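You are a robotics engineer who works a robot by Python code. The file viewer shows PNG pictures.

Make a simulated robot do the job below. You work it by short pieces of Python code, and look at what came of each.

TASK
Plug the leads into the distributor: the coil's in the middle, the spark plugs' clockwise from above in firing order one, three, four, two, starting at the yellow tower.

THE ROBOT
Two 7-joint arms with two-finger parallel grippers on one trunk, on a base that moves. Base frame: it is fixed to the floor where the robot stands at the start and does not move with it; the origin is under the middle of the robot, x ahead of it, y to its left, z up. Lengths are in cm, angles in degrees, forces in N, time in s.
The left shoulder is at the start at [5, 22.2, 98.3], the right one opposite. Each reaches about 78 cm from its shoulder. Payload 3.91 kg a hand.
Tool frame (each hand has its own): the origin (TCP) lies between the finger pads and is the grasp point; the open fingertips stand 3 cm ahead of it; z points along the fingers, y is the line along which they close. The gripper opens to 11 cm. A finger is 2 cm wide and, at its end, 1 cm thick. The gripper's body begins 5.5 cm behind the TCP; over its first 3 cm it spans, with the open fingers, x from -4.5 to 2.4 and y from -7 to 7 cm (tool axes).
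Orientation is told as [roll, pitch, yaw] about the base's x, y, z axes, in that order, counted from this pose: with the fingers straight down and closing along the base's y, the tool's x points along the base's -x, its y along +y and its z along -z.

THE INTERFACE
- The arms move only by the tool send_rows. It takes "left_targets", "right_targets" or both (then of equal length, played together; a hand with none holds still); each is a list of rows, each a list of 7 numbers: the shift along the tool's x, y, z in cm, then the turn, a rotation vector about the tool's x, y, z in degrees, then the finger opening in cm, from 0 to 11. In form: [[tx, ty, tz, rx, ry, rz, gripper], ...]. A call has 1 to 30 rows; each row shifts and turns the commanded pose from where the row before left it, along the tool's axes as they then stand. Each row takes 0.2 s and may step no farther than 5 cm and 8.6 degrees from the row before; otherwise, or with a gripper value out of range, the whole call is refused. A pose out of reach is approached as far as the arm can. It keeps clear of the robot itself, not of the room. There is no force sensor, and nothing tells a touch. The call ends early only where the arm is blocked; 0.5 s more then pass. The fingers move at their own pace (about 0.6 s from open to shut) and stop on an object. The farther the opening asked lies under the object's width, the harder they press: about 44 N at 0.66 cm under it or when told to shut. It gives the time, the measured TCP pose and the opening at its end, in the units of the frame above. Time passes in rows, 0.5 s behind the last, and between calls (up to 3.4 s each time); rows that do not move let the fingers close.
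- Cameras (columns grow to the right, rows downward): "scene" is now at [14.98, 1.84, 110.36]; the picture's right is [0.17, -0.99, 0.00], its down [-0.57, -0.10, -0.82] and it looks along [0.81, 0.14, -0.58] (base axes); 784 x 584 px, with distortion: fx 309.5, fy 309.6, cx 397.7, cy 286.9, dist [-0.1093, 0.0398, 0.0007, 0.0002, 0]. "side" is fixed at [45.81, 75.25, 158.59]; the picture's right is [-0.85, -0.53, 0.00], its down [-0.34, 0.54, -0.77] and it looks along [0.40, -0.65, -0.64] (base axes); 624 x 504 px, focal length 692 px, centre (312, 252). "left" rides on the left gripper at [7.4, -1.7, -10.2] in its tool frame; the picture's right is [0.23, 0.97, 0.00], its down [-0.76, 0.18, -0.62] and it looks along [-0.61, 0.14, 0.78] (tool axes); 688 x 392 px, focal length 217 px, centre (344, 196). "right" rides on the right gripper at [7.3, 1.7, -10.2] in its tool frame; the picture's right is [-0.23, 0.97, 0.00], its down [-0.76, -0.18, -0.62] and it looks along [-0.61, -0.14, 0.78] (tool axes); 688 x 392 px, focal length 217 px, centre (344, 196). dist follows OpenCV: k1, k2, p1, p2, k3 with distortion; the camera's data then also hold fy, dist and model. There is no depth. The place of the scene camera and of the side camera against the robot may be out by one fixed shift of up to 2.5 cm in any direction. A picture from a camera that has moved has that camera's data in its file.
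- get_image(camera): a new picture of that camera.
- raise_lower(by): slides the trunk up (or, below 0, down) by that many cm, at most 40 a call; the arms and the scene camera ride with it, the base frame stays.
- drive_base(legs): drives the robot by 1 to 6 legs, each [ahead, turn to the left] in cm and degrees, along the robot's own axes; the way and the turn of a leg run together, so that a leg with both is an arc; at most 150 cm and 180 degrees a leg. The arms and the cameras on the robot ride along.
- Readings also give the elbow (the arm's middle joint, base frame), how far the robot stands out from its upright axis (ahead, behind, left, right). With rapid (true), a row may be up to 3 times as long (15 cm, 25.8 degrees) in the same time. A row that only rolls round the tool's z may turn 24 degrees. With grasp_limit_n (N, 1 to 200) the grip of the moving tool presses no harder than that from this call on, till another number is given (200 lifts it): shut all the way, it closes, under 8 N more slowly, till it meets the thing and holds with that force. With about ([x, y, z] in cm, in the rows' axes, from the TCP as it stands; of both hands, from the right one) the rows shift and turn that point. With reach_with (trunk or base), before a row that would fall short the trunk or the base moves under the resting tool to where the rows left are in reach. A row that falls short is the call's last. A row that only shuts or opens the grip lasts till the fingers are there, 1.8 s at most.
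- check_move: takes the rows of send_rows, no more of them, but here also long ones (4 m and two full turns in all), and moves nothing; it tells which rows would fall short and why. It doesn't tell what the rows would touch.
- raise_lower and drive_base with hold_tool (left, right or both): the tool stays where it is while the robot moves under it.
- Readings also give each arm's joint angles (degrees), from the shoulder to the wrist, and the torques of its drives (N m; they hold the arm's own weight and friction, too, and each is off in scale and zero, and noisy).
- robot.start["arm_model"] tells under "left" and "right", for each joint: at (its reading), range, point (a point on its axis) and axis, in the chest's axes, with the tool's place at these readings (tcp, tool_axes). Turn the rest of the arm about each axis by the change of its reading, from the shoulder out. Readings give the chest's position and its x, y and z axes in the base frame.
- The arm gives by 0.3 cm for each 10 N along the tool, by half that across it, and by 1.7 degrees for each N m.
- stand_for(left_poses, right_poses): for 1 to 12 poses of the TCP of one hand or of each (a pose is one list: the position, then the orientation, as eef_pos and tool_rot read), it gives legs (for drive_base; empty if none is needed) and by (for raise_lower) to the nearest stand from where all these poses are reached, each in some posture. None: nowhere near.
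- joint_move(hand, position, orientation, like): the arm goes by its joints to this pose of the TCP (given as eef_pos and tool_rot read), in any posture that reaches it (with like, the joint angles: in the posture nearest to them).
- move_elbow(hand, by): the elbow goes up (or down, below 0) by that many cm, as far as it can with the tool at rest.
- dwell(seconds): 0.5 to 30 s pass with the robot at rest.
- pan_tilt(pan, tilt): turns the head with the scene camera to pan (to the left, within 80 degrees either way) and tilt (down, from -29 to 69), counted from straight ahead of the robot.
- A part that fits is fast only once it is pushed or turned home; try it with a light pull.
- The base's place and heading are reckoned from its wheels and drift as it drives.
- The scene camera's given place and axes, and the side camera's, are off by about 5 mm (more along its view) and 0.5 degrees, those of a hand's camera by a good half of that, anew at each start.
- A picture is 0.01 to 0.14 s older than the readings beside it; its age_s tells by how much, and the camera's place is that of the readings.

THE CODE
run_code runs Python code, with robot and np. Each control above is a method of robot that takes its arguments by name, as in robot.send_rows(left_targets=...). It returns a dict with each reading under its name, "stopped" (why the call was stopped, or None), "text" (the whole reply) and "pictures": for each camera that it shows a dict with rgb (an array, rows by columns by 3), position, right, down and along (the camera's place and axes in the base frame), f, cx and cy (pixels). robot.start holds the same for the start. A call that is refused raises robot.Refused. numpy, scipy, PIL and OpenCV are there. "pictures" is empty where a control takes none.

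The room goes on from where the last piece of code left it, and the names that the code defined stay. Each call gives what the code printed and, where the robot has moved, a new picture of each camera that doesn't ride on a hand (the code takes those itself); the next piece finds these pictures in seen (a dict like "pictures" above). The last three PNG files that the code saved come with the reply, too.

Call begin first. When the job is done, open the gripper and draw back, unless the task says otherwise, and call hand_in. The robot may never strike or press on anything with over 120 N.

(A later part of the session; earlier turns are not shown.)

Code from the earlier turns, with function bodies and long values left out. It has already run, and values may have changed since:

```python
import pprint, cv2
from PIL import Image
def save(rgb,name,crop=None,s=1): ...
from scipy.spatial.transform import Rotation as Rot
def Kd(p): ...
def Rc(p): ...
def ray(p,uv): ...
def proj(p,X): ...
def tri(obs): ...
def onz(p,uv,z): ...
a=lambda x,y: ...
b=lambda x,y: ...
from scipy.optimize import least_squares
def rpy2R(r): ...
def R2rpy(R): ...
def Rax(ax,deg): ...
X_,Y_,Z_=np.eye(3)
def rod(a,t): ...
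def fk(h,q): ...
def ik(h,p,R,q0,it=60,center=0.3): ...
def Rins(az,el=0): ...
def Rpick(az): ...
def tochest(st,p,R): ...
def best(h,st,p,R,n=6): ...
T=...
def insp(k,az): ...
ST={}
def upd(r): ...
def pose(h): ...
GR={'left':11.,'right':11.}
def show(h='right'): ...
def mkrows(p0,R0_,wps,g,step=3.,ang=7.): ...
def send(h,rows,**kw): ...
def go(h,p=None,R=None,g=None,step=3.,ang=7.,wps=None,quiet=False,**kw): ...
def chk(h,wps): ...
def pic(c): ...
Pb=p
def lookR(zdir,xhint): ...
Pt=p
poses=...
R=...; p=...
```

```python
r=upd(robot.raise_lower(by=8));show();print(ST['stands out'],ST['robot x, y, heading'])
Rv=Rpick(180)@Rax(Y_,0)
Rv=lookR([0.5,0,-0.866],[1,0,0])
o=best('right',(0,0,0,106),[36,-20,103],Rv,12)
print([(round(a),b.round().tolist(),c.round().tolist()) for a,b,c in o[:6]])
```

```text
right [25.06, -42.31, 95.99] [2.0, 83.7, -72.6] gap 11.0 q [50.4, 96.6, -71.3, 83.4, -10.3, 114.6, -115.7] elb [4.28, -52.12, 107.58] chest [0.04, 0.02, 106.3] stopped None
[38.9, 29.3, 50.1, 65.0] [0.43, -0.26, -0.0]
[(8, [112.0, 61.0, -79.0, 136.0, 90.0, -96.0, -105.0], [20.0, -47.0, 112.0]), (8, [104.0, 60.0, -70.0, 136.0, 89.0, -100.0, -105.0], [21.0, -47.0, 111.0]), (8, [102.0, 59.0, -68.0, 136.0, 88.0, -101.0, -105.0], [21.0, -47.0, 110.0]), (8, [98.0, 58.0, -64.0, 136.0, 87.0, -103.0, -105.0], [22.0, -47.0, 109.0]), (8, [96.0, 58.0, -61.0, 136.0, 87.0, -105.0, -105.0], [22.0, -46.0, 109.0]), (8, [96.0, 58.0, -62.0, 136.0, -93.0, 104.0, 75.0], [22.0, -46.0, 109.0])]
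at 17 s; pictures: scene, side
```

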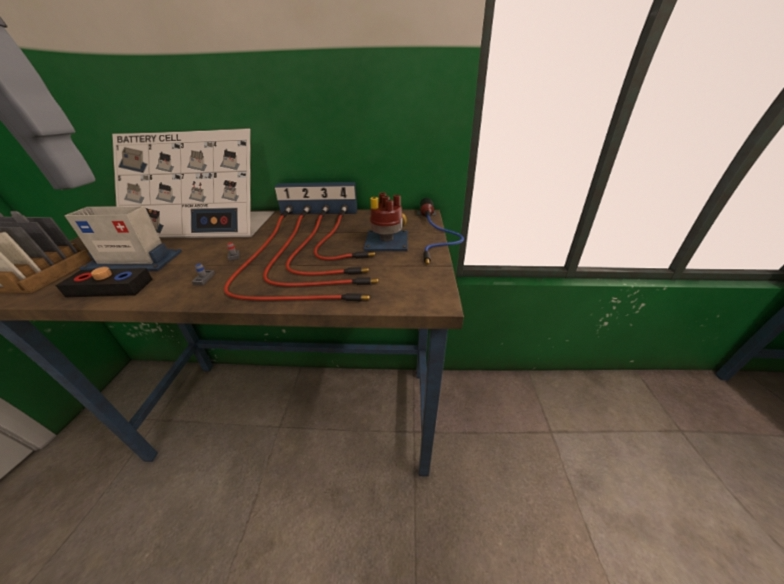

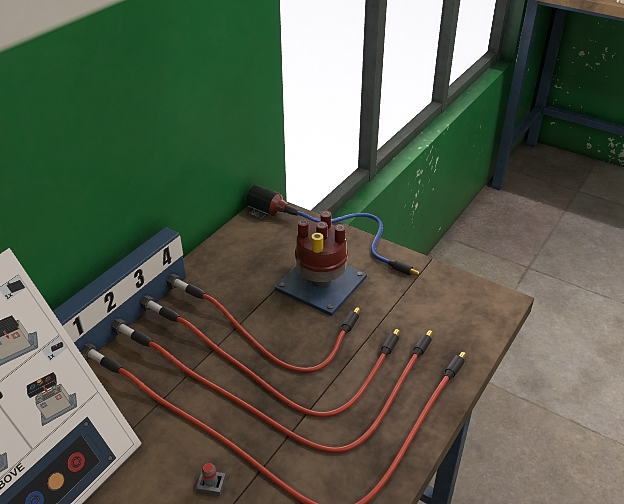

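```python
r=upd(robot.joint_move(hand='right',position=[42,-24,106],orientation=list(R2rpy(Rv)),like=[100,55,-80,120,88,-90,-105]));show()
r=upd(robot.drive_base(legs=[[0,32],[25,0],[0,-32],[6,0]]));print(r['text'])
```

```text
right [42.0, -23.98, 105.98] [0.0, 30.1, -179.9] gap 11.0 q [106.4, 61.8, -73.8, 122.2, 86.7, -96.8, -120.8] elb [20.02, -47.56, 111.49] chest [0.06, -0.03, 106.46] stopped None
t: 27.7
left_eef_pos: [61.38, 39.88, 115.15]
left_tool_rot: [0.1, 0.0, -0.3]
left_finger_gap: 10.99
left_joint angles: [-11.6, 134.3, 41.7, 100.8, 138.1, -100.5, 37.0]
left_joint torques: [6.05, 4.32, 3.87, -5.23, -0.01, 0.08, -0.05]
left_elbow: [37.96, 55.76, 127.3]
right_eef_pos: [68.9, -10.92, 105.9]
right_tool_rot: [0.0, 30.1, 179.7]
right_finger_gap: 11.0
right_joint angles: [106.2, 61.7, -73.7, 122.1, 86.6, -96.8, -120.8]
right_joint torques: [6.76, -0.53, 3.9, -1.87, -0.43, 0.51, -0.02]
right_elbow: [46.58, -34.16, 111.32]
trunk travel left (down, up): [-30.6, 17.6]
robot x, y, heading: [27.26, 12.97, -0.0]
stands out: [45.0, 29.3, 50.1, 54.1]
chest position: [27.13, 13.32, 106.48]
chest axes: [[1.0, -0.006, -0.0003], [0.006, 1.0, 0.0], [0.0003, 0.0, 1.0]]
head pan, tilt: [0.0, 35.1]
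at 28 s; pictures: scene, side
```

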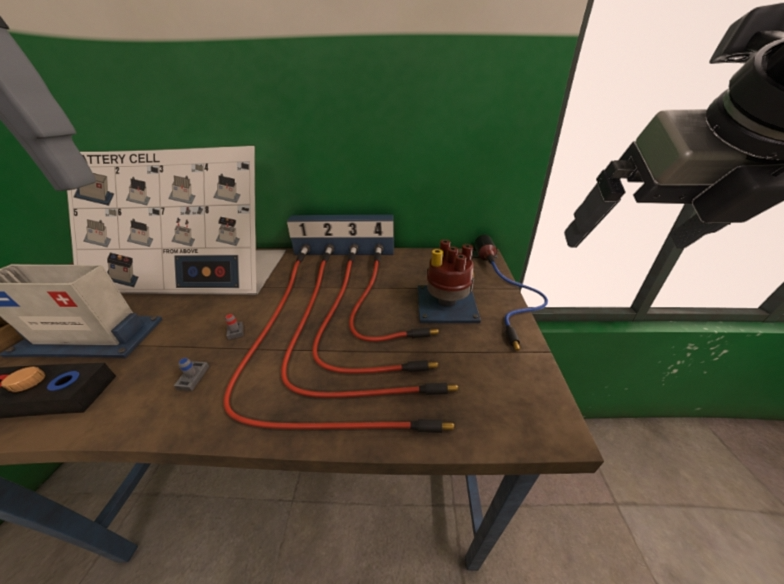

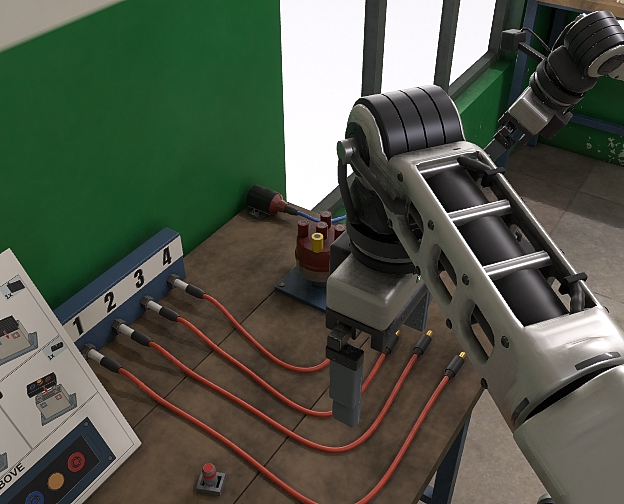

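```python
def stand():
    c=ST['chest position'];ax=np.array(ST['chest axes']);return (c[0],c[1],np.degrees(np.arctan2(ax[0][1],ax[0][0])),c[2])
def opts(h,p,R,n=12,st=None):
    o=best(h,st or stand(),p,R,n)
    seenq=[]
    for a_,b_,c_ in o:
        if all(np.abs(b_-s).max()>25 for s in seenq):
            seenq.append(b_);print('  margin',round(a_),b_.round().astype(int).tolist(),'elbow',c_.round().astype(int).tolist())
    return o
RL=Rins(-20,15)
print(RL)
o=opts('left',[72,46,110],RL)
print(ST['chest axes'])
```

```text
[[ 0.24 -0.34  0.91]
 [-0.09 -0.94 -0.33]
 [ 0.97  0.   -0.26]]
  margin 16 [-27, 80, 52, 128, -102, 42, 19] elbow [32, 65, 103]
  margin 16 [2, 72, 29, 128, -105, 53, 15] elbow [34, 64, 98]
  margin 16 [22, 124, -23, 128, -9, -1, -54] elbow [28, 61, 122]
  margin 16 [21, 126, -23, 128, -60, -3, -2] elbow [28, 60, 123]
  margin 16 [48, 105, -35, 128, 81, -22, -154] elbow [29, 65, 112]
  margin 16 [22, 124, -23, 128, 147, 2, 151] elbow [28, 61, 122]
  margin 11 [-22, 79, 48, 128, 78, -43, -161] elbow [32, 65, 102]
  margin 5 [144, -18, 121, 128, -61, -92, 56] elbow [50, 28, 129]
  margin 4 [43, 17, 31, 128, 50, -108, 168] elbow [53, 45, 87]
[[1.0, -0.006, -0.0003], [0.006, 1.0, 0.0], [0.0003, 0.0, 1.0]]
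at 28 s; pictures: none, as the robot has not moved
```

```python
r=upd(robot.joint_move(hand='left',position=[72,48,114],orientation=list(R2rpy(RL)),like=[5,72,29,128,-105,53,15]));show('left')
def camlook(h,target,dist,R):
    # TCP position such that target lies on the ray through the finger gap at given distance from the camera
    c=np.array([7.3,1.7 if h=='right' else -1.7,-10.2]);d=np.array([-0.45,-0.1*np.sign(c[1]),0.89]);d/=np.linalg.norm(d)
    return np.array(target)-R@(c+d*dist)
R=Rins(10,35);p=camlook('right',T['c'],23,R);print(p)
go('right',p,R)
V=[pic('right')];save(V[0]['rgb'],'a.png',None,2)
```

```text
left [72.11, 47.97, 113.89] [0.5, 74.9, 160.3] gap 10.99 q [31.0, 118.3, -20.4, 121.8, -58.9, 13.5, -3.6] elb [27.2, 62.26, 119.12] chest [27.1, 13.35, 106.38] stopped None
[ 82.62   1.31 101.94]
right [82.72, 1.46, 102.1] [-0.1, 55.1, -170.2] gap 11.0 q [93.7, 41.2, -82.2, 110.4, 47.9, -71.2, -115.6] elb [55.38, -27.1, 108.75] chest [27.09, 13.37, 106.52] stopped None
at 35 s; pictures: scene, side, a.png
```

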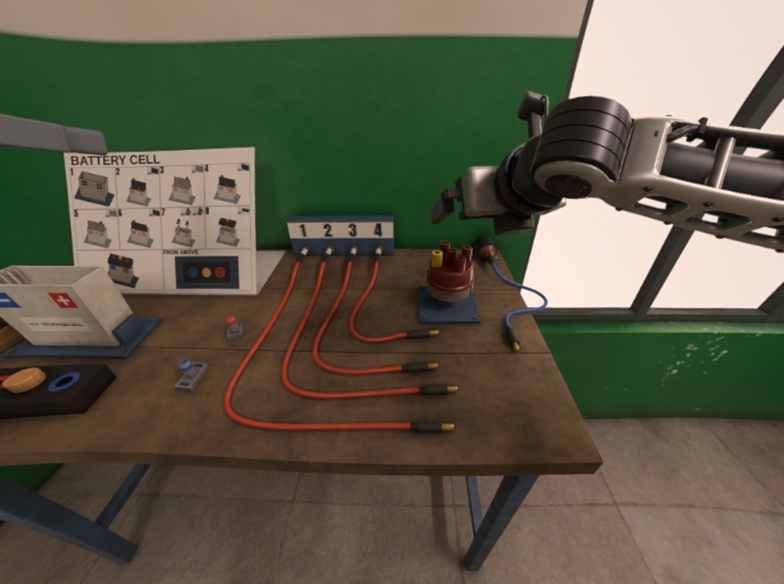

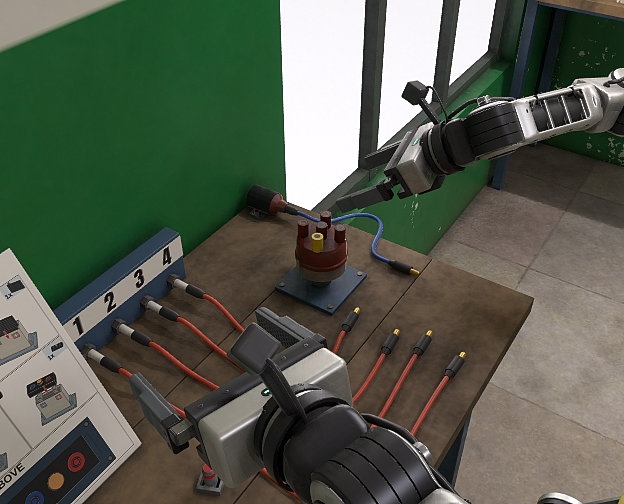

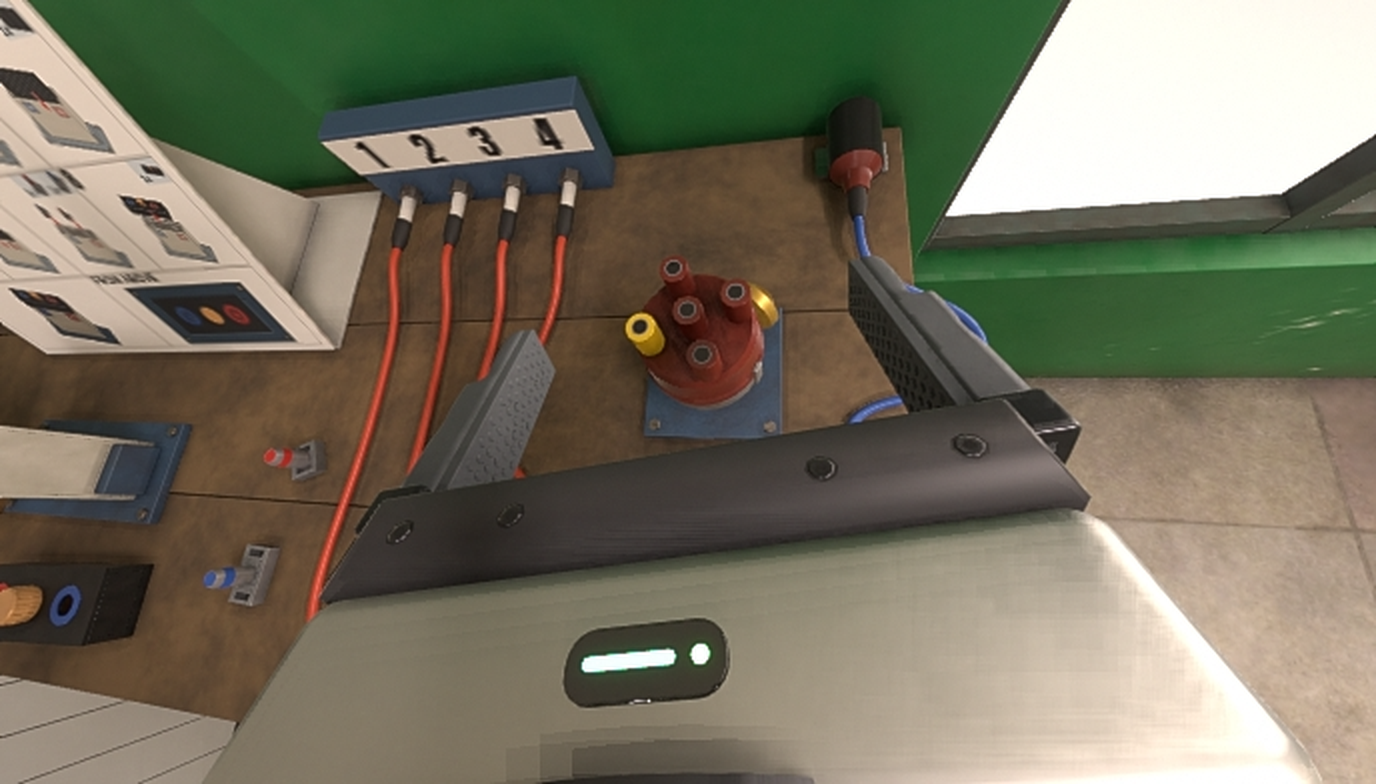

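```python
views=[(10,60,21,0),(50,45,22,0),(70,25,24,0),(35,15,23,0),(-10,20,24,0),(-15,45,22,0),(10,45,30,25),(20,35,22,-25),(15,30,20.5,0)]
for az,el,d,roll in views:
    R=Rins(az,el)@Rax(Z_,roll);p=camlook('right',T['c'],d,R)
    tips=np.array([p+R@np.array([x,y,3]) for x in(-1,1) for y in(-6,6)]);body=np.array([p+R@np.array([-4.5,y,-5.5]) for y in(-7,7)])
    print(az,el,p,tips[:,2].min().round(1),body[:,2].min().round(1))
    go('right',p,R,quiet=True)
    if ST['stopped']: break
    V.append(pic('right'))
show()
def crop(p,X,half=40,s=6):
    u,v=proj(p,X);u=int(round(u));v=int(round(v))
    im=Image.fromarray(p['rgb']).crop((u-half,v-half,u+half,v+half)).resize((2*half*s,2*half*s),Image.BICUBIC);return np.array(im)
def mosaic(ims,nc):
    while len(ims)%nc: ims=ims+[np.zeros_like(ims[0])]
    return np.vstack([np.hstack(ims[i:i+nc]) for i in range(0,len(ims),nc)])
save(mosaic([crop(p,T['c'],45,4) for p in V],4),'a.png')
```

```text
10 60 [ 86.77   2.25 101.98] 98.9 104.5
50 45 [ 86.36  -0.93 102.02] 99.2 102.7
70 25 [ 86.76  -5.27 101.45] 99.3 99.7
35 15 [81.94 -2.65 99.17] 97.4 96.2
-10 20 [ 79.82   3.97 100.67] 98.7 98.3
-15 45 [ 84.31   3.81 102.02] 99.2 102.7
10 45 [ 81.77  -2.07 108.79] 104.2 107.7
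20 35 [ 83.02   1.54 101.04] 96.5 98.4
15 30 [83.36  1.17 99.25] 96.9 98.1
right [83.36, 1.25, 99.16] [-0.6, 60.2, -165.7] gap 11.0 q [59.9, 34.9, -48.0, 112.1, 31.6, -75.1, -137.4] elb [54.17, -24.97, 95.0] chest [27.21, 13.41, 106.58] stopped None
at 47 s; pictures: scene, side, a.png
```

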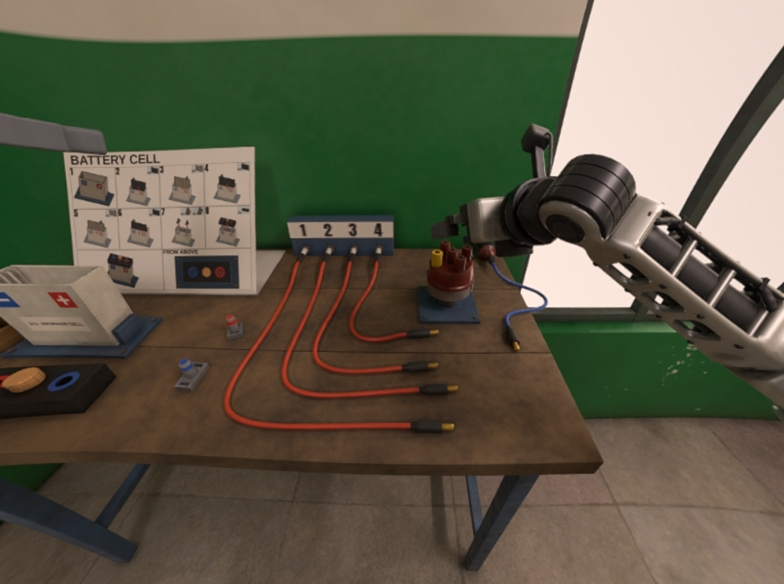

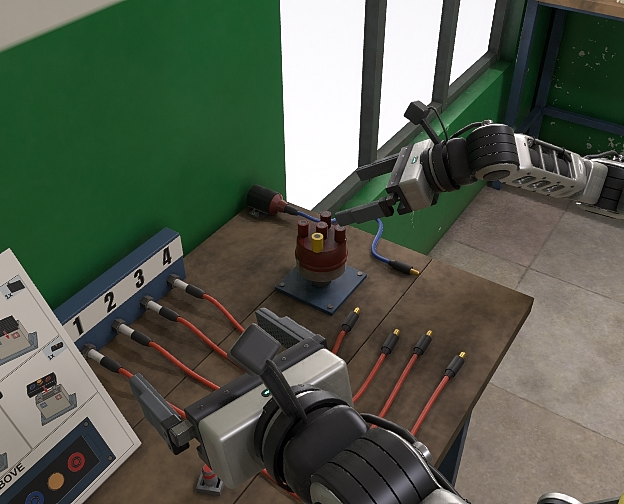

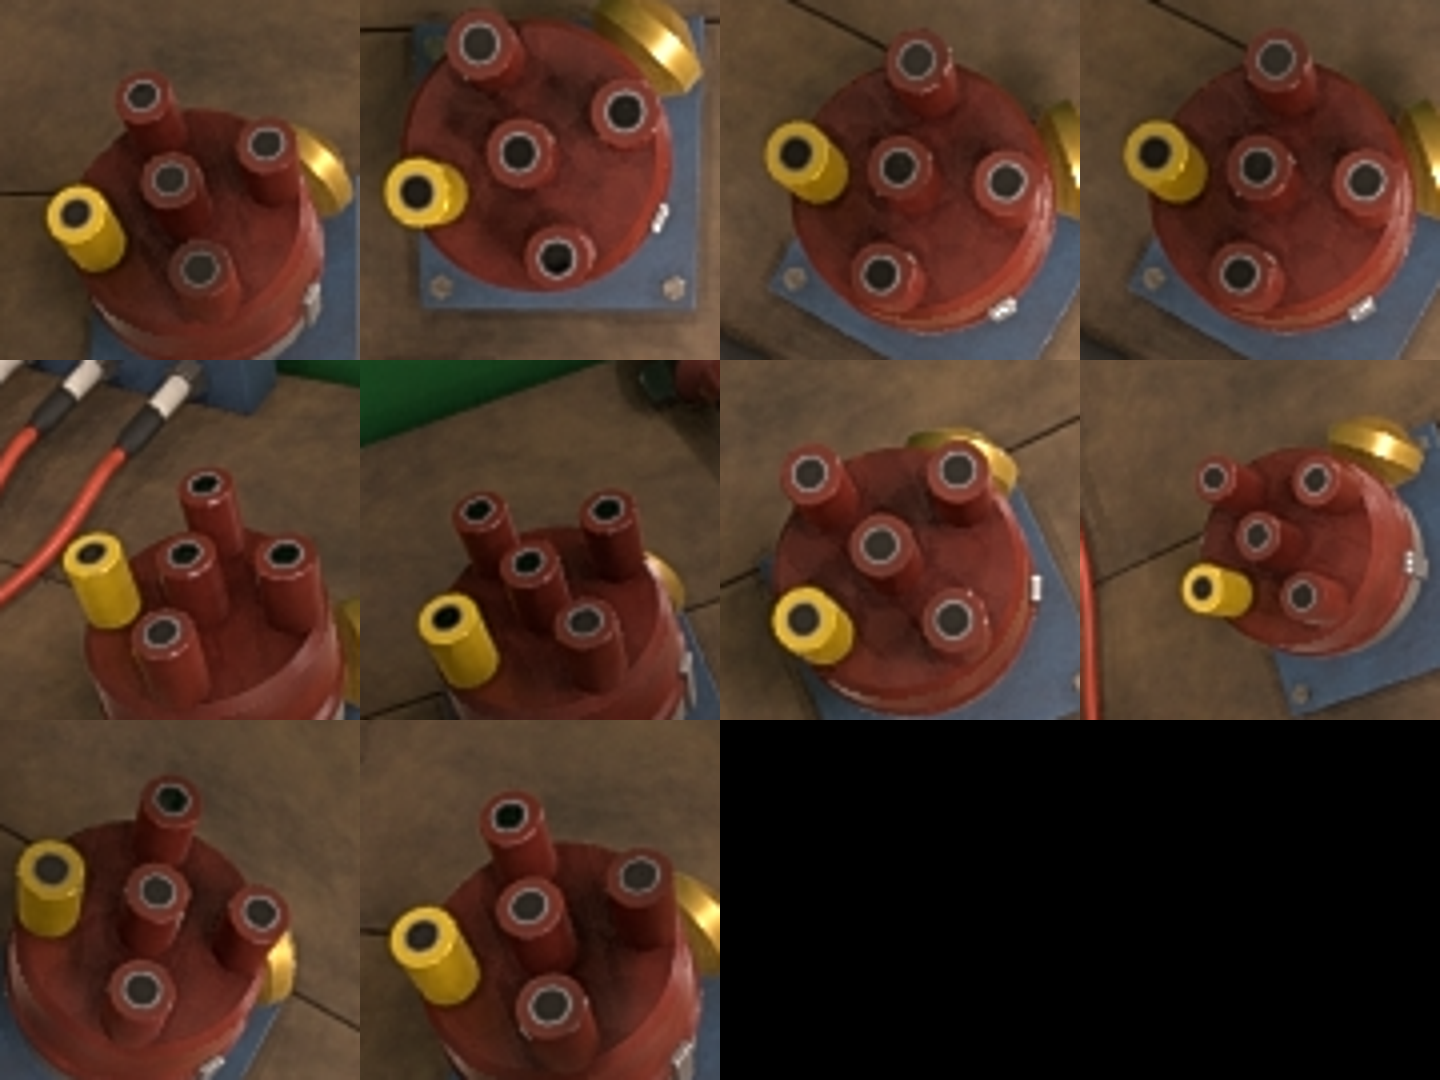

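```python
from scipy import ndimage as ndi
keys=['1','3','4','2','c']
man=[[(77,214),(141,95),(266,144),(200,269),(170,180)],
[(415,191),(479,45),(625,112),(556,258),(519,153)],
[(796,154),(916,60),(1005,181),(880,273),(898,168)],None,
[(92,553),(204,483),(286,553),(162,632),(185,553)],
[(447,617),(478,509),(607,509),(585,621),(528,562)],
[(804,620),(809,474),(957,469),(953,620),(880,545)],
[(1206,589),(1213,478),(1315,479),(1302,596),(1256,536)],
[(51,869),(171,800),(260,912),(141,989),(157,890)],
[(421,936),(510,816),(640,875),(550,1005),(528,907)]]
OBS=[]
for i,(p,m) in enumerate(zip(V,man)):
    if m is None: continue
    u,v=np.round(proj(p,T['c']))
    for k,(x,y) in zip(keys,m):
        OBS.append((i,k,np.array([u-45+(x-360*(i%4)+.5)/4-.5,v-45+(y-360*(i//4)+.5)/4-.5])))
def corr(p,he):
    q=dict(p);Rm=Rc(p)@Rot.from_rotvec(np.radians(he[3:])).as_matrix()
    U,_,Vt=np.linalg.svd(Rm);Rm=U@Vt
    q['position']=p['position']+Rc(p)@he[:3];q['right'],q['down'],q['along']=Rm.T;return q
def res(x):
    he=x[:6];P=dict(zip(keys,x[6:21].reshape(5,3)));dv=x[21:].reshape(-1,6)
    cams=[corr(p,he+dv[i]) for i,p in enumerate(V)]
    r=[(proj(cams[i],P[k])-uv)/0.25 for i,k,uv in OBS]
    return np.r_[np.ravel(r),he[:3]/0.4,he[3:]/0.4,(dv[:,:3]/0.05).ravel(),(dv[:,3:]/0.12).ravel()]
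x0=np.r_[np.zeros(6),np.ravel([T[k] for k in keys]),np.zeros(6*len(V))]
s=least_squares(res,x0);print(s.cost,s.x[:6]);P=s.x[6:21].reshape(5,3);print(P)
print(np.sqrt(np.diag(np.linalg.inv(s.jac.T@s.jac)))[:9]);print(s.x[21:].reshape(-1,6));print(np.std(s.fun[:2*len(OBS)])*.25)
print([ (np.linalg.norm(P[i]-P[4]).round(3),np.degrees(np.arctan2(*(P[i]-P[4])[1::-1])).round(1)) for i in range(4)])
for p in V[:3]:
    tp,tR=p['tool'];print(tR.T@(p['position']-tp),(tR.T@Rc(p)).T.ravel())
```

```text
26.322779007467282 [ 0.01  0.08  0.12 -0.14  0.2  -0.02]
[[88.66  6.27 92.16]
 [92.21  4.51 92.27]
 [90.48  0.93 92.22]
 [86.9   2.7  92.17]
 [89.55  3.6  92.22]]
[0.13 0.14 0.32 0.29 0.27 0.38 0.07 0.09 0.1 ]
[[-0.03  0.04 -0.   -0.1  -0.07  0.  ]
 [ 0.02  0.03  0.   -0.08  0.07 -0.05]
 [-0.   -0.07 -0.04  0.17 -0.02 -0.01]
 [ 0.    0.   -0.    0.   -0.    0.  ]
 [-0.05 -0.    0.01 -0.   -0.13 -0.04]
 [-0.01  0.02  0.01 -0.06 -0.02 -0.03]
 [-0.01 -0.05  0.01  0.1  -0.02  0.07]
 [ 0.03 -0.   -0.    0.    0.05  0.06]
 [ 0.04  0.04  0.   -0.09  0.1   0.03]
 [ 0.02 -0.02  0.01  0.05  0.04 -0.03]]
0.15559561908101066
[(np.float64(2.817), np.float64(108.4)), (np.float64(2.808), np.float64(19.0)), (np.float64(2.829), np.float64(-70.8)), (np.float64(2.797), np.float64(-161.1))]
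[  7.3    1.78 -10.15] [-0.23  0.97 -0.   -0.76 -0.18 -0.62 -0.61 -0.14  0.78]
[  7.42   1.6  -10.15] [-0.23  0.97  0.   -0.76 -0.18 -0.62 -0.61 -0.14  0.78]
[  7.3    1.69 -10.34] [-0.23  0.97 -0.   -0.76 -0.18 -0.62 -0.61 -0.14  0.78]
at 47 s; pictures: none, as the robot has not moved
```

```python
HE={'right':s.x[:6].copy(),'left':np.zeros(6)}
T=dict(zip(keys,P.copy()))
for k in T: T[k][2]=92.21
MO={}
def mount(ps):
    c=np.mean([p['tool'][1].T@(p['position']-p['tool'][0]) for p in ps],0)
    Rm=Rot.from_matrix([p['tool'][1].T@Rc(p) for p in ps]).mean().as_matrix();return c,Rm
MO['right']=mount(V);print(MO['right'])
print([np.degrees(Rot.from_matrix(MO['right'][1].T@p['tool'][1].T@Rc(p)).as_rotvec()) for p in V])
def go(h,p=None,R=None,g=None,step=3.,ang=7.,wps=None,quiet=False,**kw):
    p0,R0_=pose(h)
    if g is not None: GR[h]=g
    if wps is None: wps=[(p0 if p is None else p,R0_ if R is None else R)]
    r=send(h,mkrows(p0,R0_,wps,GR[h],step,ang),**kw)
    p1,R1=pose(h);e=np.linalg.norm(p1-wps[-1][0]);ea=np.degrees(Rot.from_matrix(R1.T@wps[-1][1]).magnitude())
    ST['bad']=bool(r['stopped']) or e>0.7 or ea>2
    if ST['bad']: print('NOT REACHED',e,ea,r['text'][-300:])
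    if not quiet: show(h)
    return r
PC=np.array([79.3,-6.1,81.2])
W=[]
go('right',[80,-4,102],Rins(0,45))
for R,d in [(Rpick(180)@Rax(Y_,30),24),(Rpick(180),21),(Rpick(210)@Rax(Y_,10),21)]:
    p=camlook('right',PC,d,R);print(p,R[:,2])
    go('right',p,R)
    if ST['bad']:break
    W.append(pic('right'))
save(mosaic([crop(p,PC,50,5) for p in W],3),'a.png');save(W[-1]['rgb'],'b.png',None,2)
```

```text
(array([  7.34,   1.71, -10.22]), array([[-0.23, -0.76, -0.61],
       [ 0.97, -0.18, -0.14],
       [-0.  , -0.62,  0.78]]))
[array([-0.02, -0.03,  0.15]), array([ 0.  , -0.07, -0.01]), array([-0.02, -0.01, -0.01]), array([0.09, 0.11, 0.03]), array([0.01, 0.05, 0.06]), array([-0.04,  0.05,  0.04]), array([ 0.02, -0.06, -0.15]), array([-0.03, -0.03, -0.02]), array([ 0.03,  0.14, -0.01]), array([-0.04, -0.15, -0.08])]
right [80.16, -4.05, 102.21] [0.3, 44.9, -179.5] gap 11.0 q [68.4, 34.7, -44.1, 111.8, 42.0, -101.6, -131.2] elb [56.12, -24.95, 98.66] chest [27.21, 13.42, 106.58] stopped None
[76.75 -6.79 92.56] [ 0.5  -0.   -0.87]
right [76.66, -6.65, 92.55] [0.1, 29.9, -180.1] gap 11.0 q [57.9, 40.8, -44.6, 113.8, 49.2, -101.7, -130.3] elb [52.63, -27.47, 94.83] chest [27.22, 13.41, 106.59] stopped None
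[81.43 -6.5  89.65] [-0. -0. -1.]
right [81.37, -6.68, 89.64] [-0.1, -0.2, -179.9] gap 11.0 q [78.2, 29.7, -64.1, 72.3, 73.8, -105.6, -142.3] elb [58.15, -21.93, 101.29] chest [27.19, 13.48, 106.2] stopped None
[80.04 -6.13 89.89] [ 0.15  0.09 -0.98]
right [80.13, -6.13, 89.83] [0.1, 10.0, -149.8] gap 11.0 q [74.9, 37.2, -62.6, 86.8, 73.9, -97.3, -166.4] elb [55.88, -25.43, 100.93] chest [27.2, 13.5, 106.21] stopped None
at 53 s; pictures: scene, side, a.png, b.png
```

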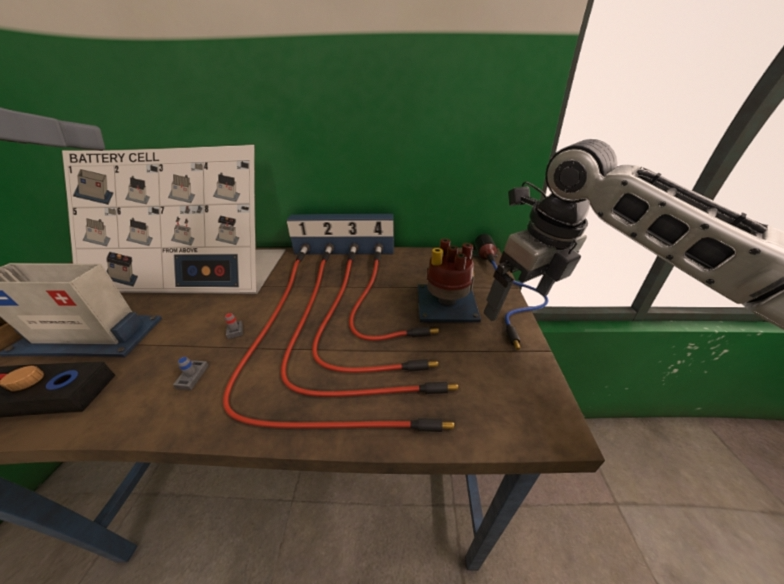

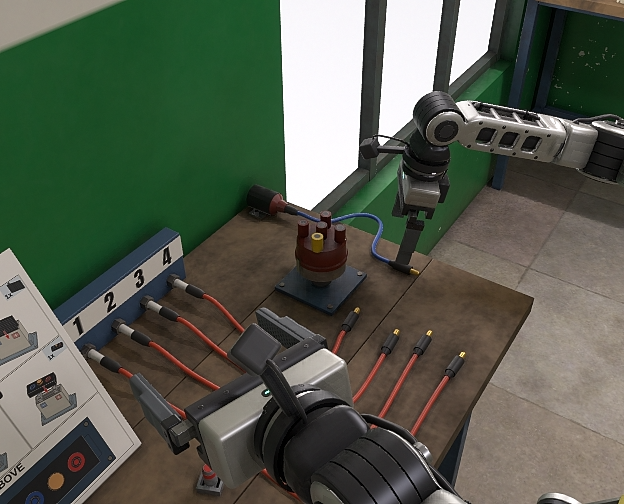

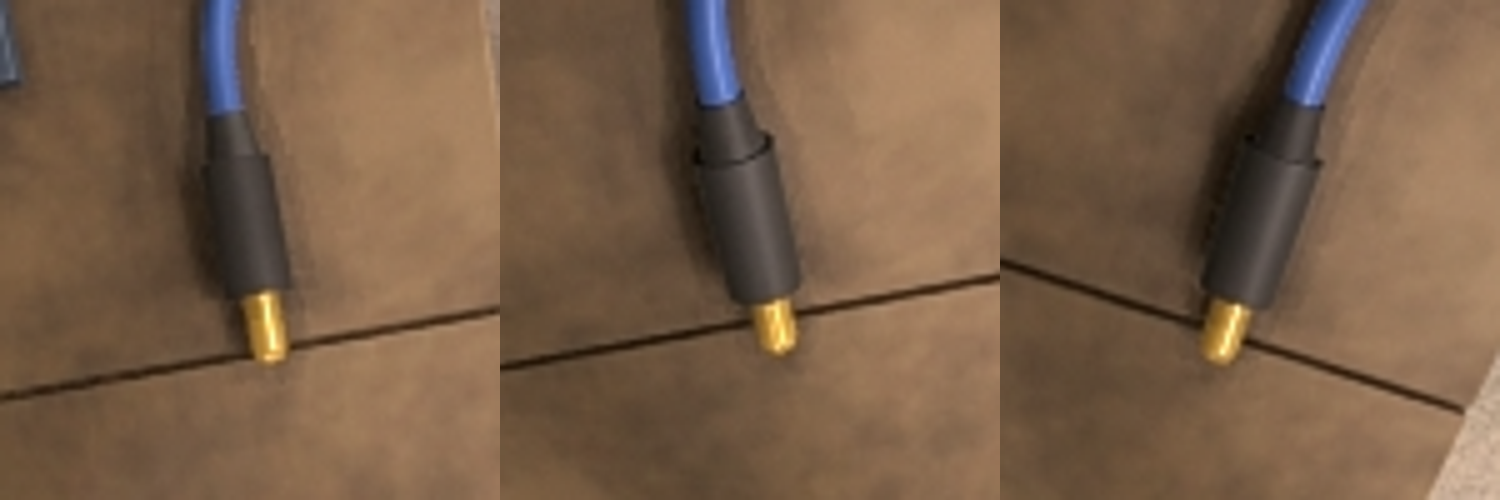

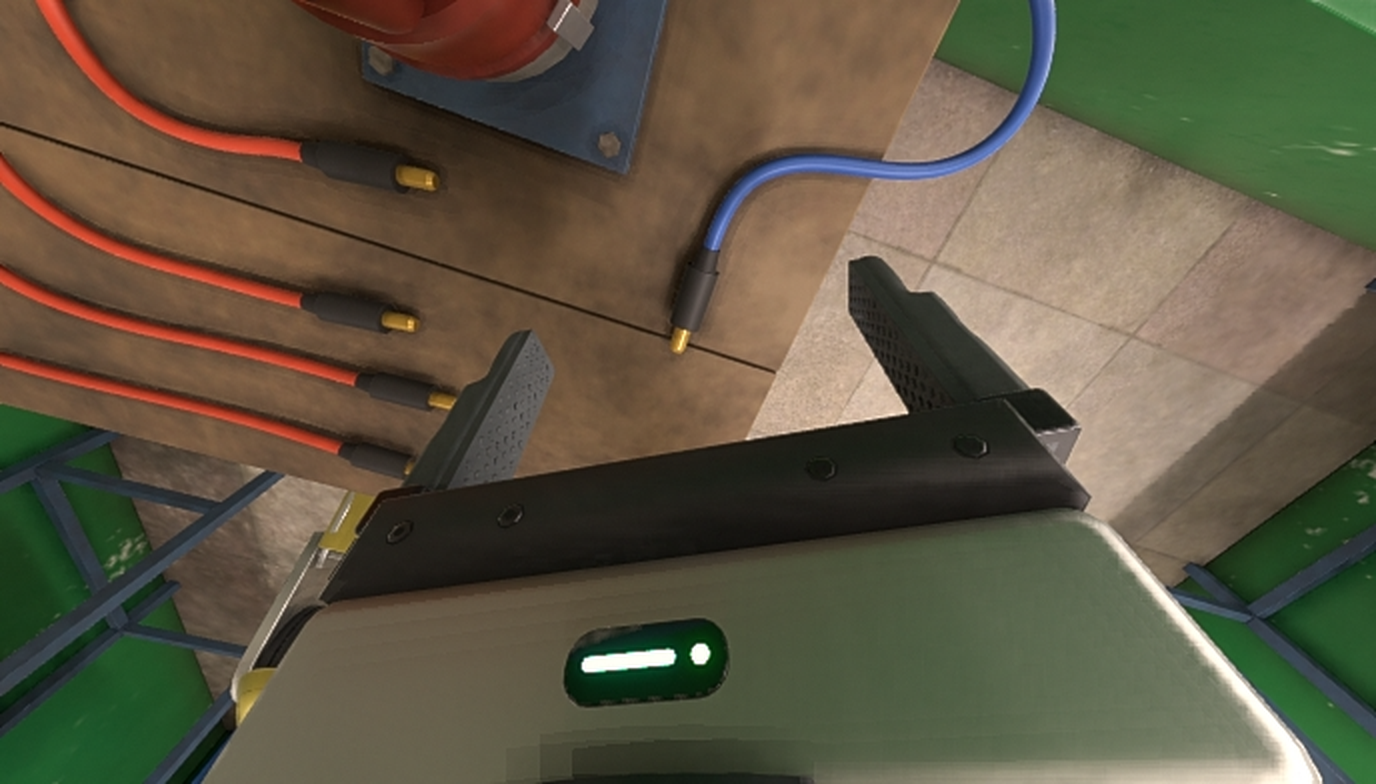

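```python
def C(p,h='right'): return corr(p,HE[h])
def uncrop(p,X,xy,half,s,i=0,nc=3):
    u,v=np.round(proj(p,X));w=2*half*s
    return np.array([u-half+(xy[0]-w*(i%nc)+.5)/s-.5,v-half+(xy[1]-w*(i//nc)+.5)/s-.5])
for name,xs in {'tipc':[(269,346),(777,336),(1221,346)],'junction':[(225,110),(718,93),(1306,94)],'bootback':[(237,156),(734,143),(1285,150)]}.items():
    print(name,*tri([(C(p),uncrop(p,PC,x,50,5,i)) for i,(p,x) in enumerate(zip(W,xs))]))
def ortho(p,z,x0,x1,y0,y1,res=20):
    # top view, x up, y left
    xs=np.arange(x1,x0,-1/res);ys=np.arange(y1,y0,-1/res);Y,X=np.meshgrid(ys,xs)
    uv=proj(p,np.c_[X.ravel(),Y.ravel(),np.full(X.size,z)]).reshape(*X.shape,2).astype(np.float32)
    im=cv2.remap(p['rgb'],uv[...,0],uv[...,1],cv2.INTER_CUBIC)
    return im
def grid(im,x0,x1,y0,y1,res,d=1):
    im=im.copy()
    for x in np.arange(np.ceil(x0/d)*d,x1,d):
        r_=int(round((x1-x)*res));cv2.putText(im,'%g'%x,(2,r_+4),0,0.4,(255,255,255),1)
        for y in np.arange(np.ceil(y0/d)*d,y1,d):
            c_=int(round((y1-y)*res));cv2.circle(im,(c_,r_),1,(0,255,255),-1)
    for y in np.arange(np.ceil(y0/d)*d,y1,d): cv2.putText(im,'%g'%y,(int((y1-y)*res)-8,12),0,0.4,(255,255,255),1)
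    return im
def og(p,z,x0,x1,y0,y1,res=20,d=1): return grid(ortho(p,z,x0,x1,y0,y1,res),x0,x1,y0,y1,res,d)
save(mosaic([og(C(p),81.0,75,84,-9,-3,70) for p in W],3),'a.png')
# fingertips
p=C(W[-1]);tp,tR=p['tool']
for uv,y in [((528,331),-5.5),((554,371),-5.5),((849,261),5.5),((849,303),5.5)]:
    o,v=ray(p,(uv[0]/2-.25,uv[1]/2-.25));o=tR.T@(o-tp);v=tR.T@v;print(o+v*(y-o[1])/v[1],o+v*(3-o[2])/v[2])
```

```text
tipc [77.09 -6.19 81.11] [0.05 0.05 0.04]
junction [82.17 -6.23 81.15] [0.05 0.04 0.02]
bootback [81.17 -6.25 81.04] [0.04 0.07 0.09]
[ 0.91 -5.5   2.74] [ 0.78 -5.64  3.  ]
[-1.07 -5.5   3.06] [-1.04 -5.47  3.  ]
[0.6  5.5  3.47] [0.82 5.37 3.  ]
[-0.95  5.5   3.46] [-0.68  5.37  3.  ]
at 53 s; pictures: a.png
```

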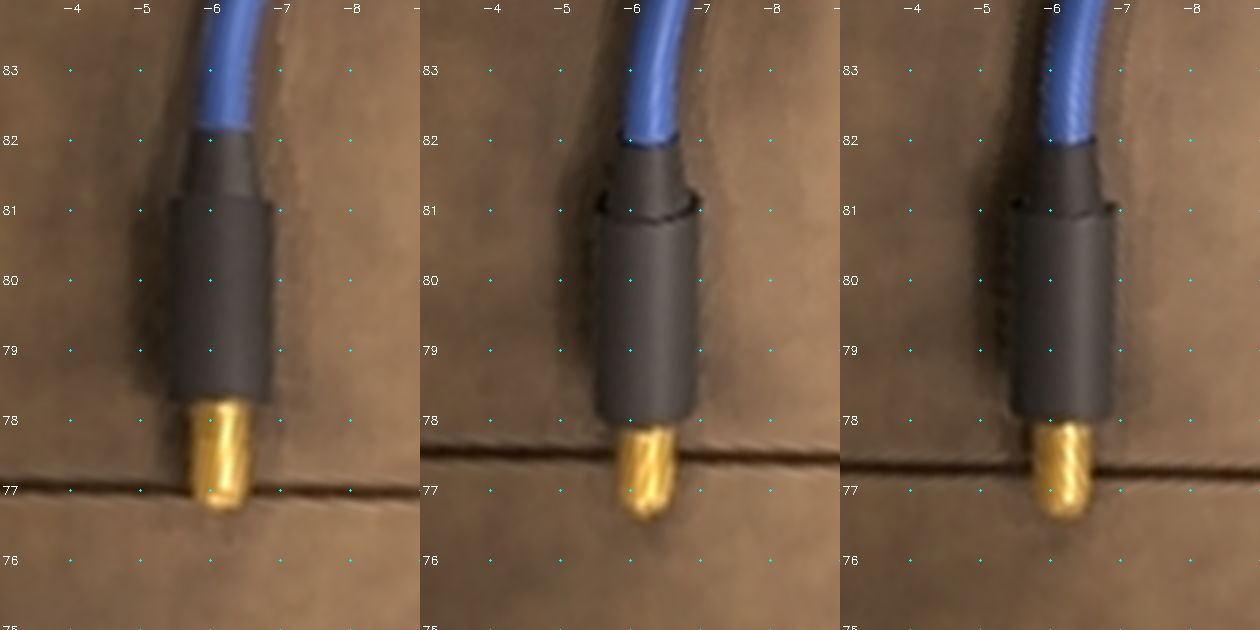

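```python
ZT=80.35
G=np.array([79.85,-6.22,81.07]);Rg=Rpick(179.6)
go('right',G+[0,0,6],Rg,g=4)
go('right',G+[0,0,3.6],Rg,step=1)
p=pic('right');save(og(C(p),81.07,75,84,-10,-2,70),'a.png');save(crop(p,G,60,6),'b.png')
```

```text
right [79.8, -6.16, 87.08] [0.0, 0.0, 179.5] gap 3.95 q [73.8, 31.7, -63.6, 78.5, 72.4, -103.9, -138.5] elb [57.38, -23.36, 99.84] chest [27.2, 13.49, 106.21] stopped None
right [79.67, -6.2, 84.87] [0.0, 0.0, 179.4] gap 3.95 q [71.5, 31.8, -64.3, 78.1, 71.1, -101.4, -138.9] elb [56.83, -23.51, 98.8] chest [27.2, 13.49, 106.21] stopped None
at 55 s; pictures: scene, side, a.png, b.png
```

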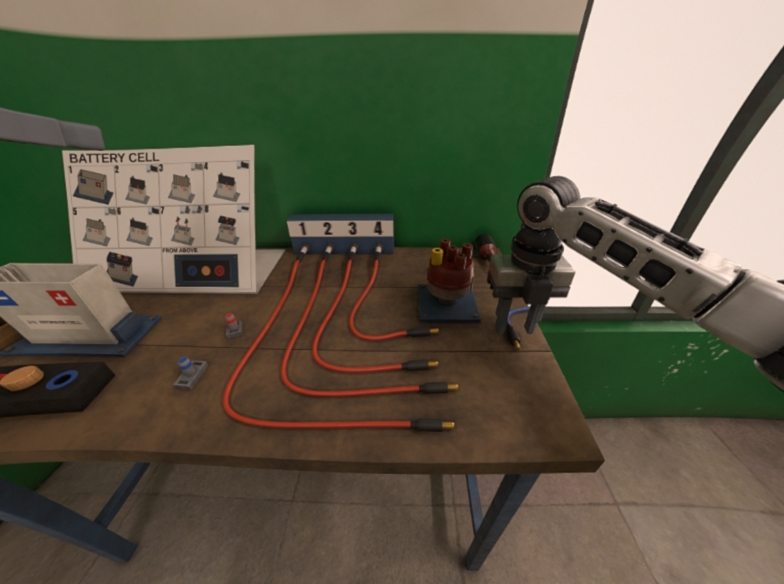

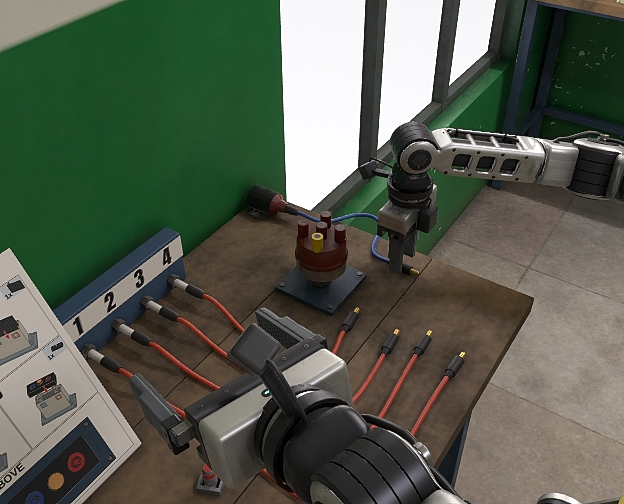

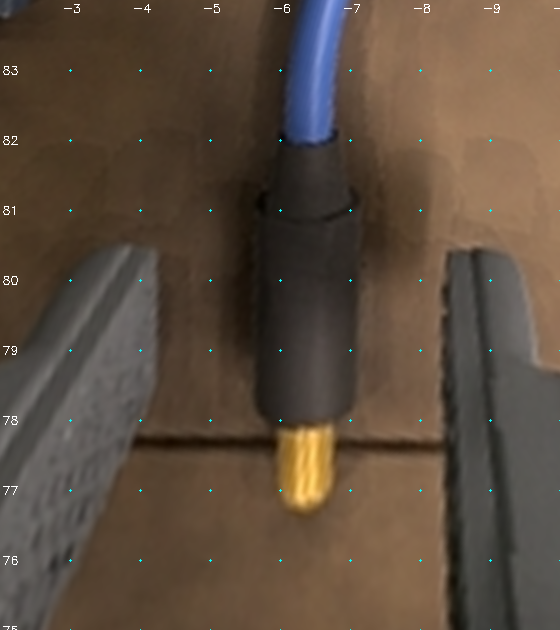

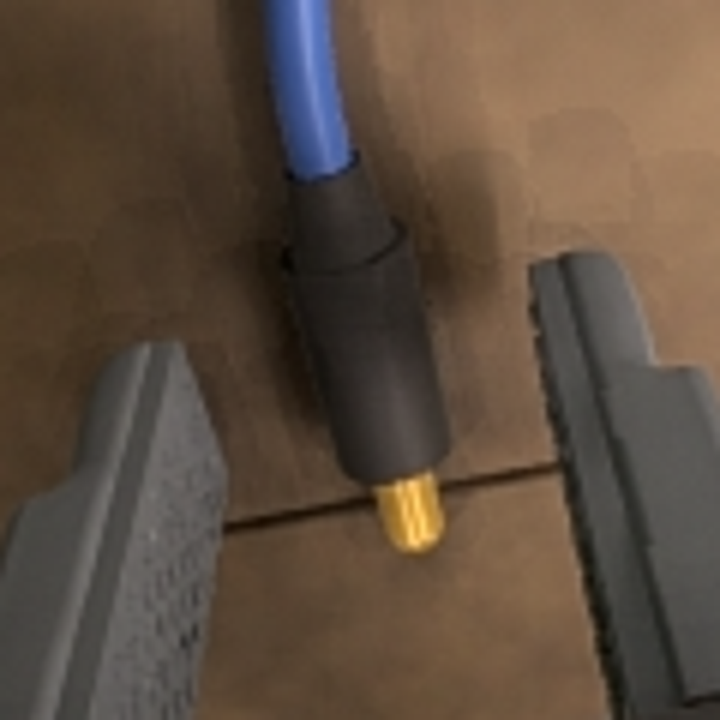

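```python
def tp_cam(p,h='right'):
    c,Rm=MO[h];R=Rc(p)@Rm.T;U,_,Vt=np.linalg.svd(R);R=U@Vt;return p['position']-R@c,R
def rel(h,d,n=1,dR=None,g=None,about=None,**kw):
    # shift d (base axes), optional turn dR (rotvec deg, base axes)
    p0,R0_=pose(h)
    if g is not None: GR[h]=g
    rv=np.zeros(3) if dR is None else R0_.T@np.array(dR,float)
    rows=[];Rq=R0_
    for i in range(n):
        rows.append([*map(float,Rq.T@np.array(d,float)/n),*map(float,rv/n),float(GR[h])]);Rq=Rq@Rot.from_rotvec(np.radians(rv/n)).as_matrix()
    if about is not None: kw['about']=list(map(float,about))
    return send(h,rows,**kw)
print(tp_cam(p)[0])
rel('right',[0.1,0,-1.3],3);show();p=pic('right');print(tp_cam(p)[0],ST['right_joint torques'])
save(crop(p,G,60,6),'a.png')
```

```text
[79.84 -6.32 84.75]
right [79.82, -6.22, 83.46] [0.0, -0.1, 179.5] gap 3.95 q [70.8, 31.9, -65.9, 77.5, 70.9, -99.3, -139.2] elb [57.16, -23.12, 98.43] chest [27.07, 13.3, 106.24] stopped None
[79.95 -6.28 83.49] [10.57, 2.01, 3.83, 0.95, -0.04, 0.19, -0.03]
at 56 s; pictures: scene, side, a.png
```

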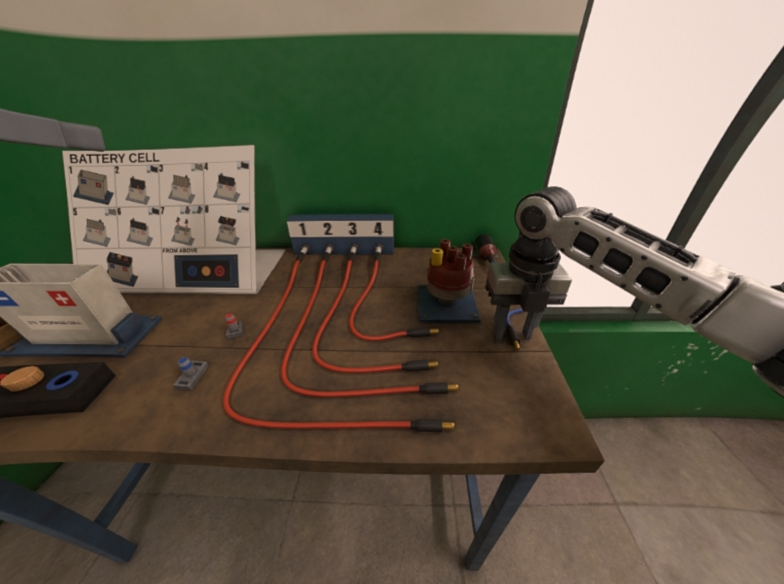

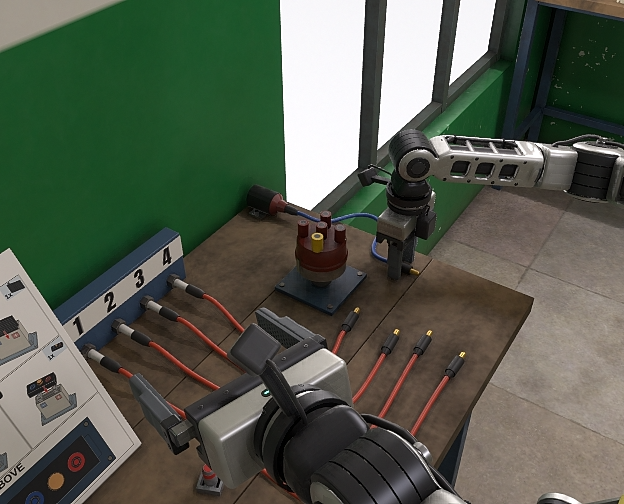

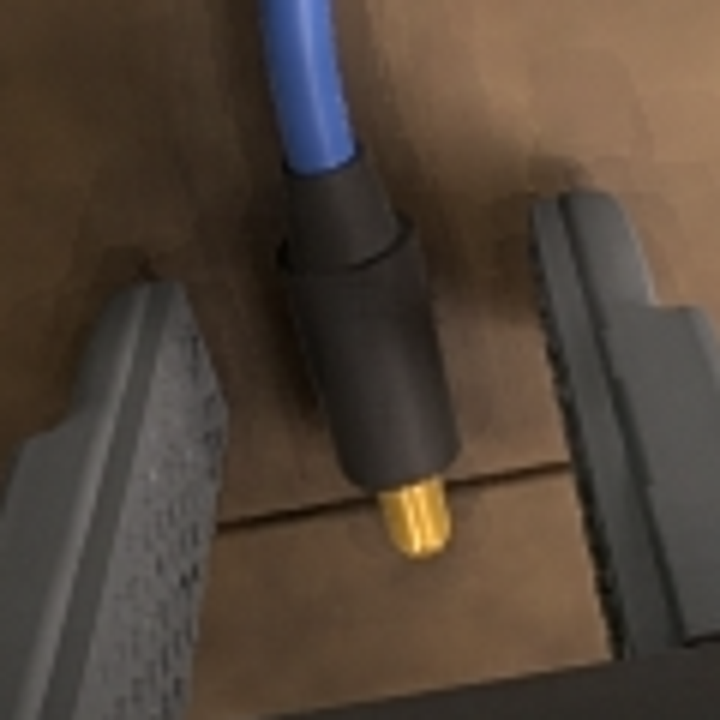

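```python
def grip(h,g,**kw):
    GR[h]=g;return send(h,[[0,0,0,0,0,0,float(g)]],**kw)
pb=p
grip('right',2.0);grip('right',0);show()
p1=pic('right')
rel('right',[0,0,4],4);show()
p2=pic('right')
def intool(p,h='right'):
    # camera in the tool frame
    c,Rm=MO[h];q=dict(p);q['position']=c;q['right'],q['down'],q['along']=Rm.T;return corr(q,HE[h])
def circ(c,a,r,n=40):
    a=np.array(a,float);u=np.cross(a,[0.3,1,0.1]);u/=np.linalg.norm(u);v=np.cross(a,u);t=np.linspace(0,2*np.pi,n)[:,None];return c+r*(np.cos(t)*u+np.sin(t)*v)
def plugcurves(B,a):
    # B: centre of the boot's front face, a: toward the pin
    return [circ(B,a,.7),circ(B-2.8*a,a,.7),circ(B+1.2*a,a,.4),np.array([B+1.2*a,B+1.6*a]),circ(B-3.8*a,a,.4)]
def over(p,X,curves,half=40,s=10,col=(0,255,0)):
    im=crop(p,X,half,s).copy();u,v=np.round(proj(p,X))
    for c in curves:
        q=(np.atleast_2d(proj(p,c))-[u-half,v-half]+.5)*s-.5
        if len(q)>2:
            for x in q[::2]: cv2.circle(im,tuple(np.round(x).astype(int)),1,col,-1)
        else: cv2.polylines(im,[np.round(q).astype(np.int32)],False,col,1)
    return im
B=np.array([-1.6,0,2.42]);aa=np.array([-1.,0,0])
save(mosaic([over(intool(q),[-0.3,0,2.4],plugcurves(B,aa),40,9) for q in(p1,p2)],2),'a.png')
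```

```text
right [79.82, -6.24, 83.5] [0.1, 0.0, 179.4] gap 1.42 q [70.9, 31.9, -66.0, 77.6, 70.9, -99.3, -139.1] elb [56.98, -23.06, 98.4] chest [27.06, 13.29, 106.24] stopped None
right [80.01, -6.32, 87.44] [0.0, -0.1, 179.4] gap 1.42 q [74.5, 31.8, -64.2, 78.2, 73.1, -103.8, -138.5] elb [57.41, -22.98, 99.98] chest [27.07, 13.29, 106.24] stopped None
at 59 s; pictures: scene, side, a.png
```

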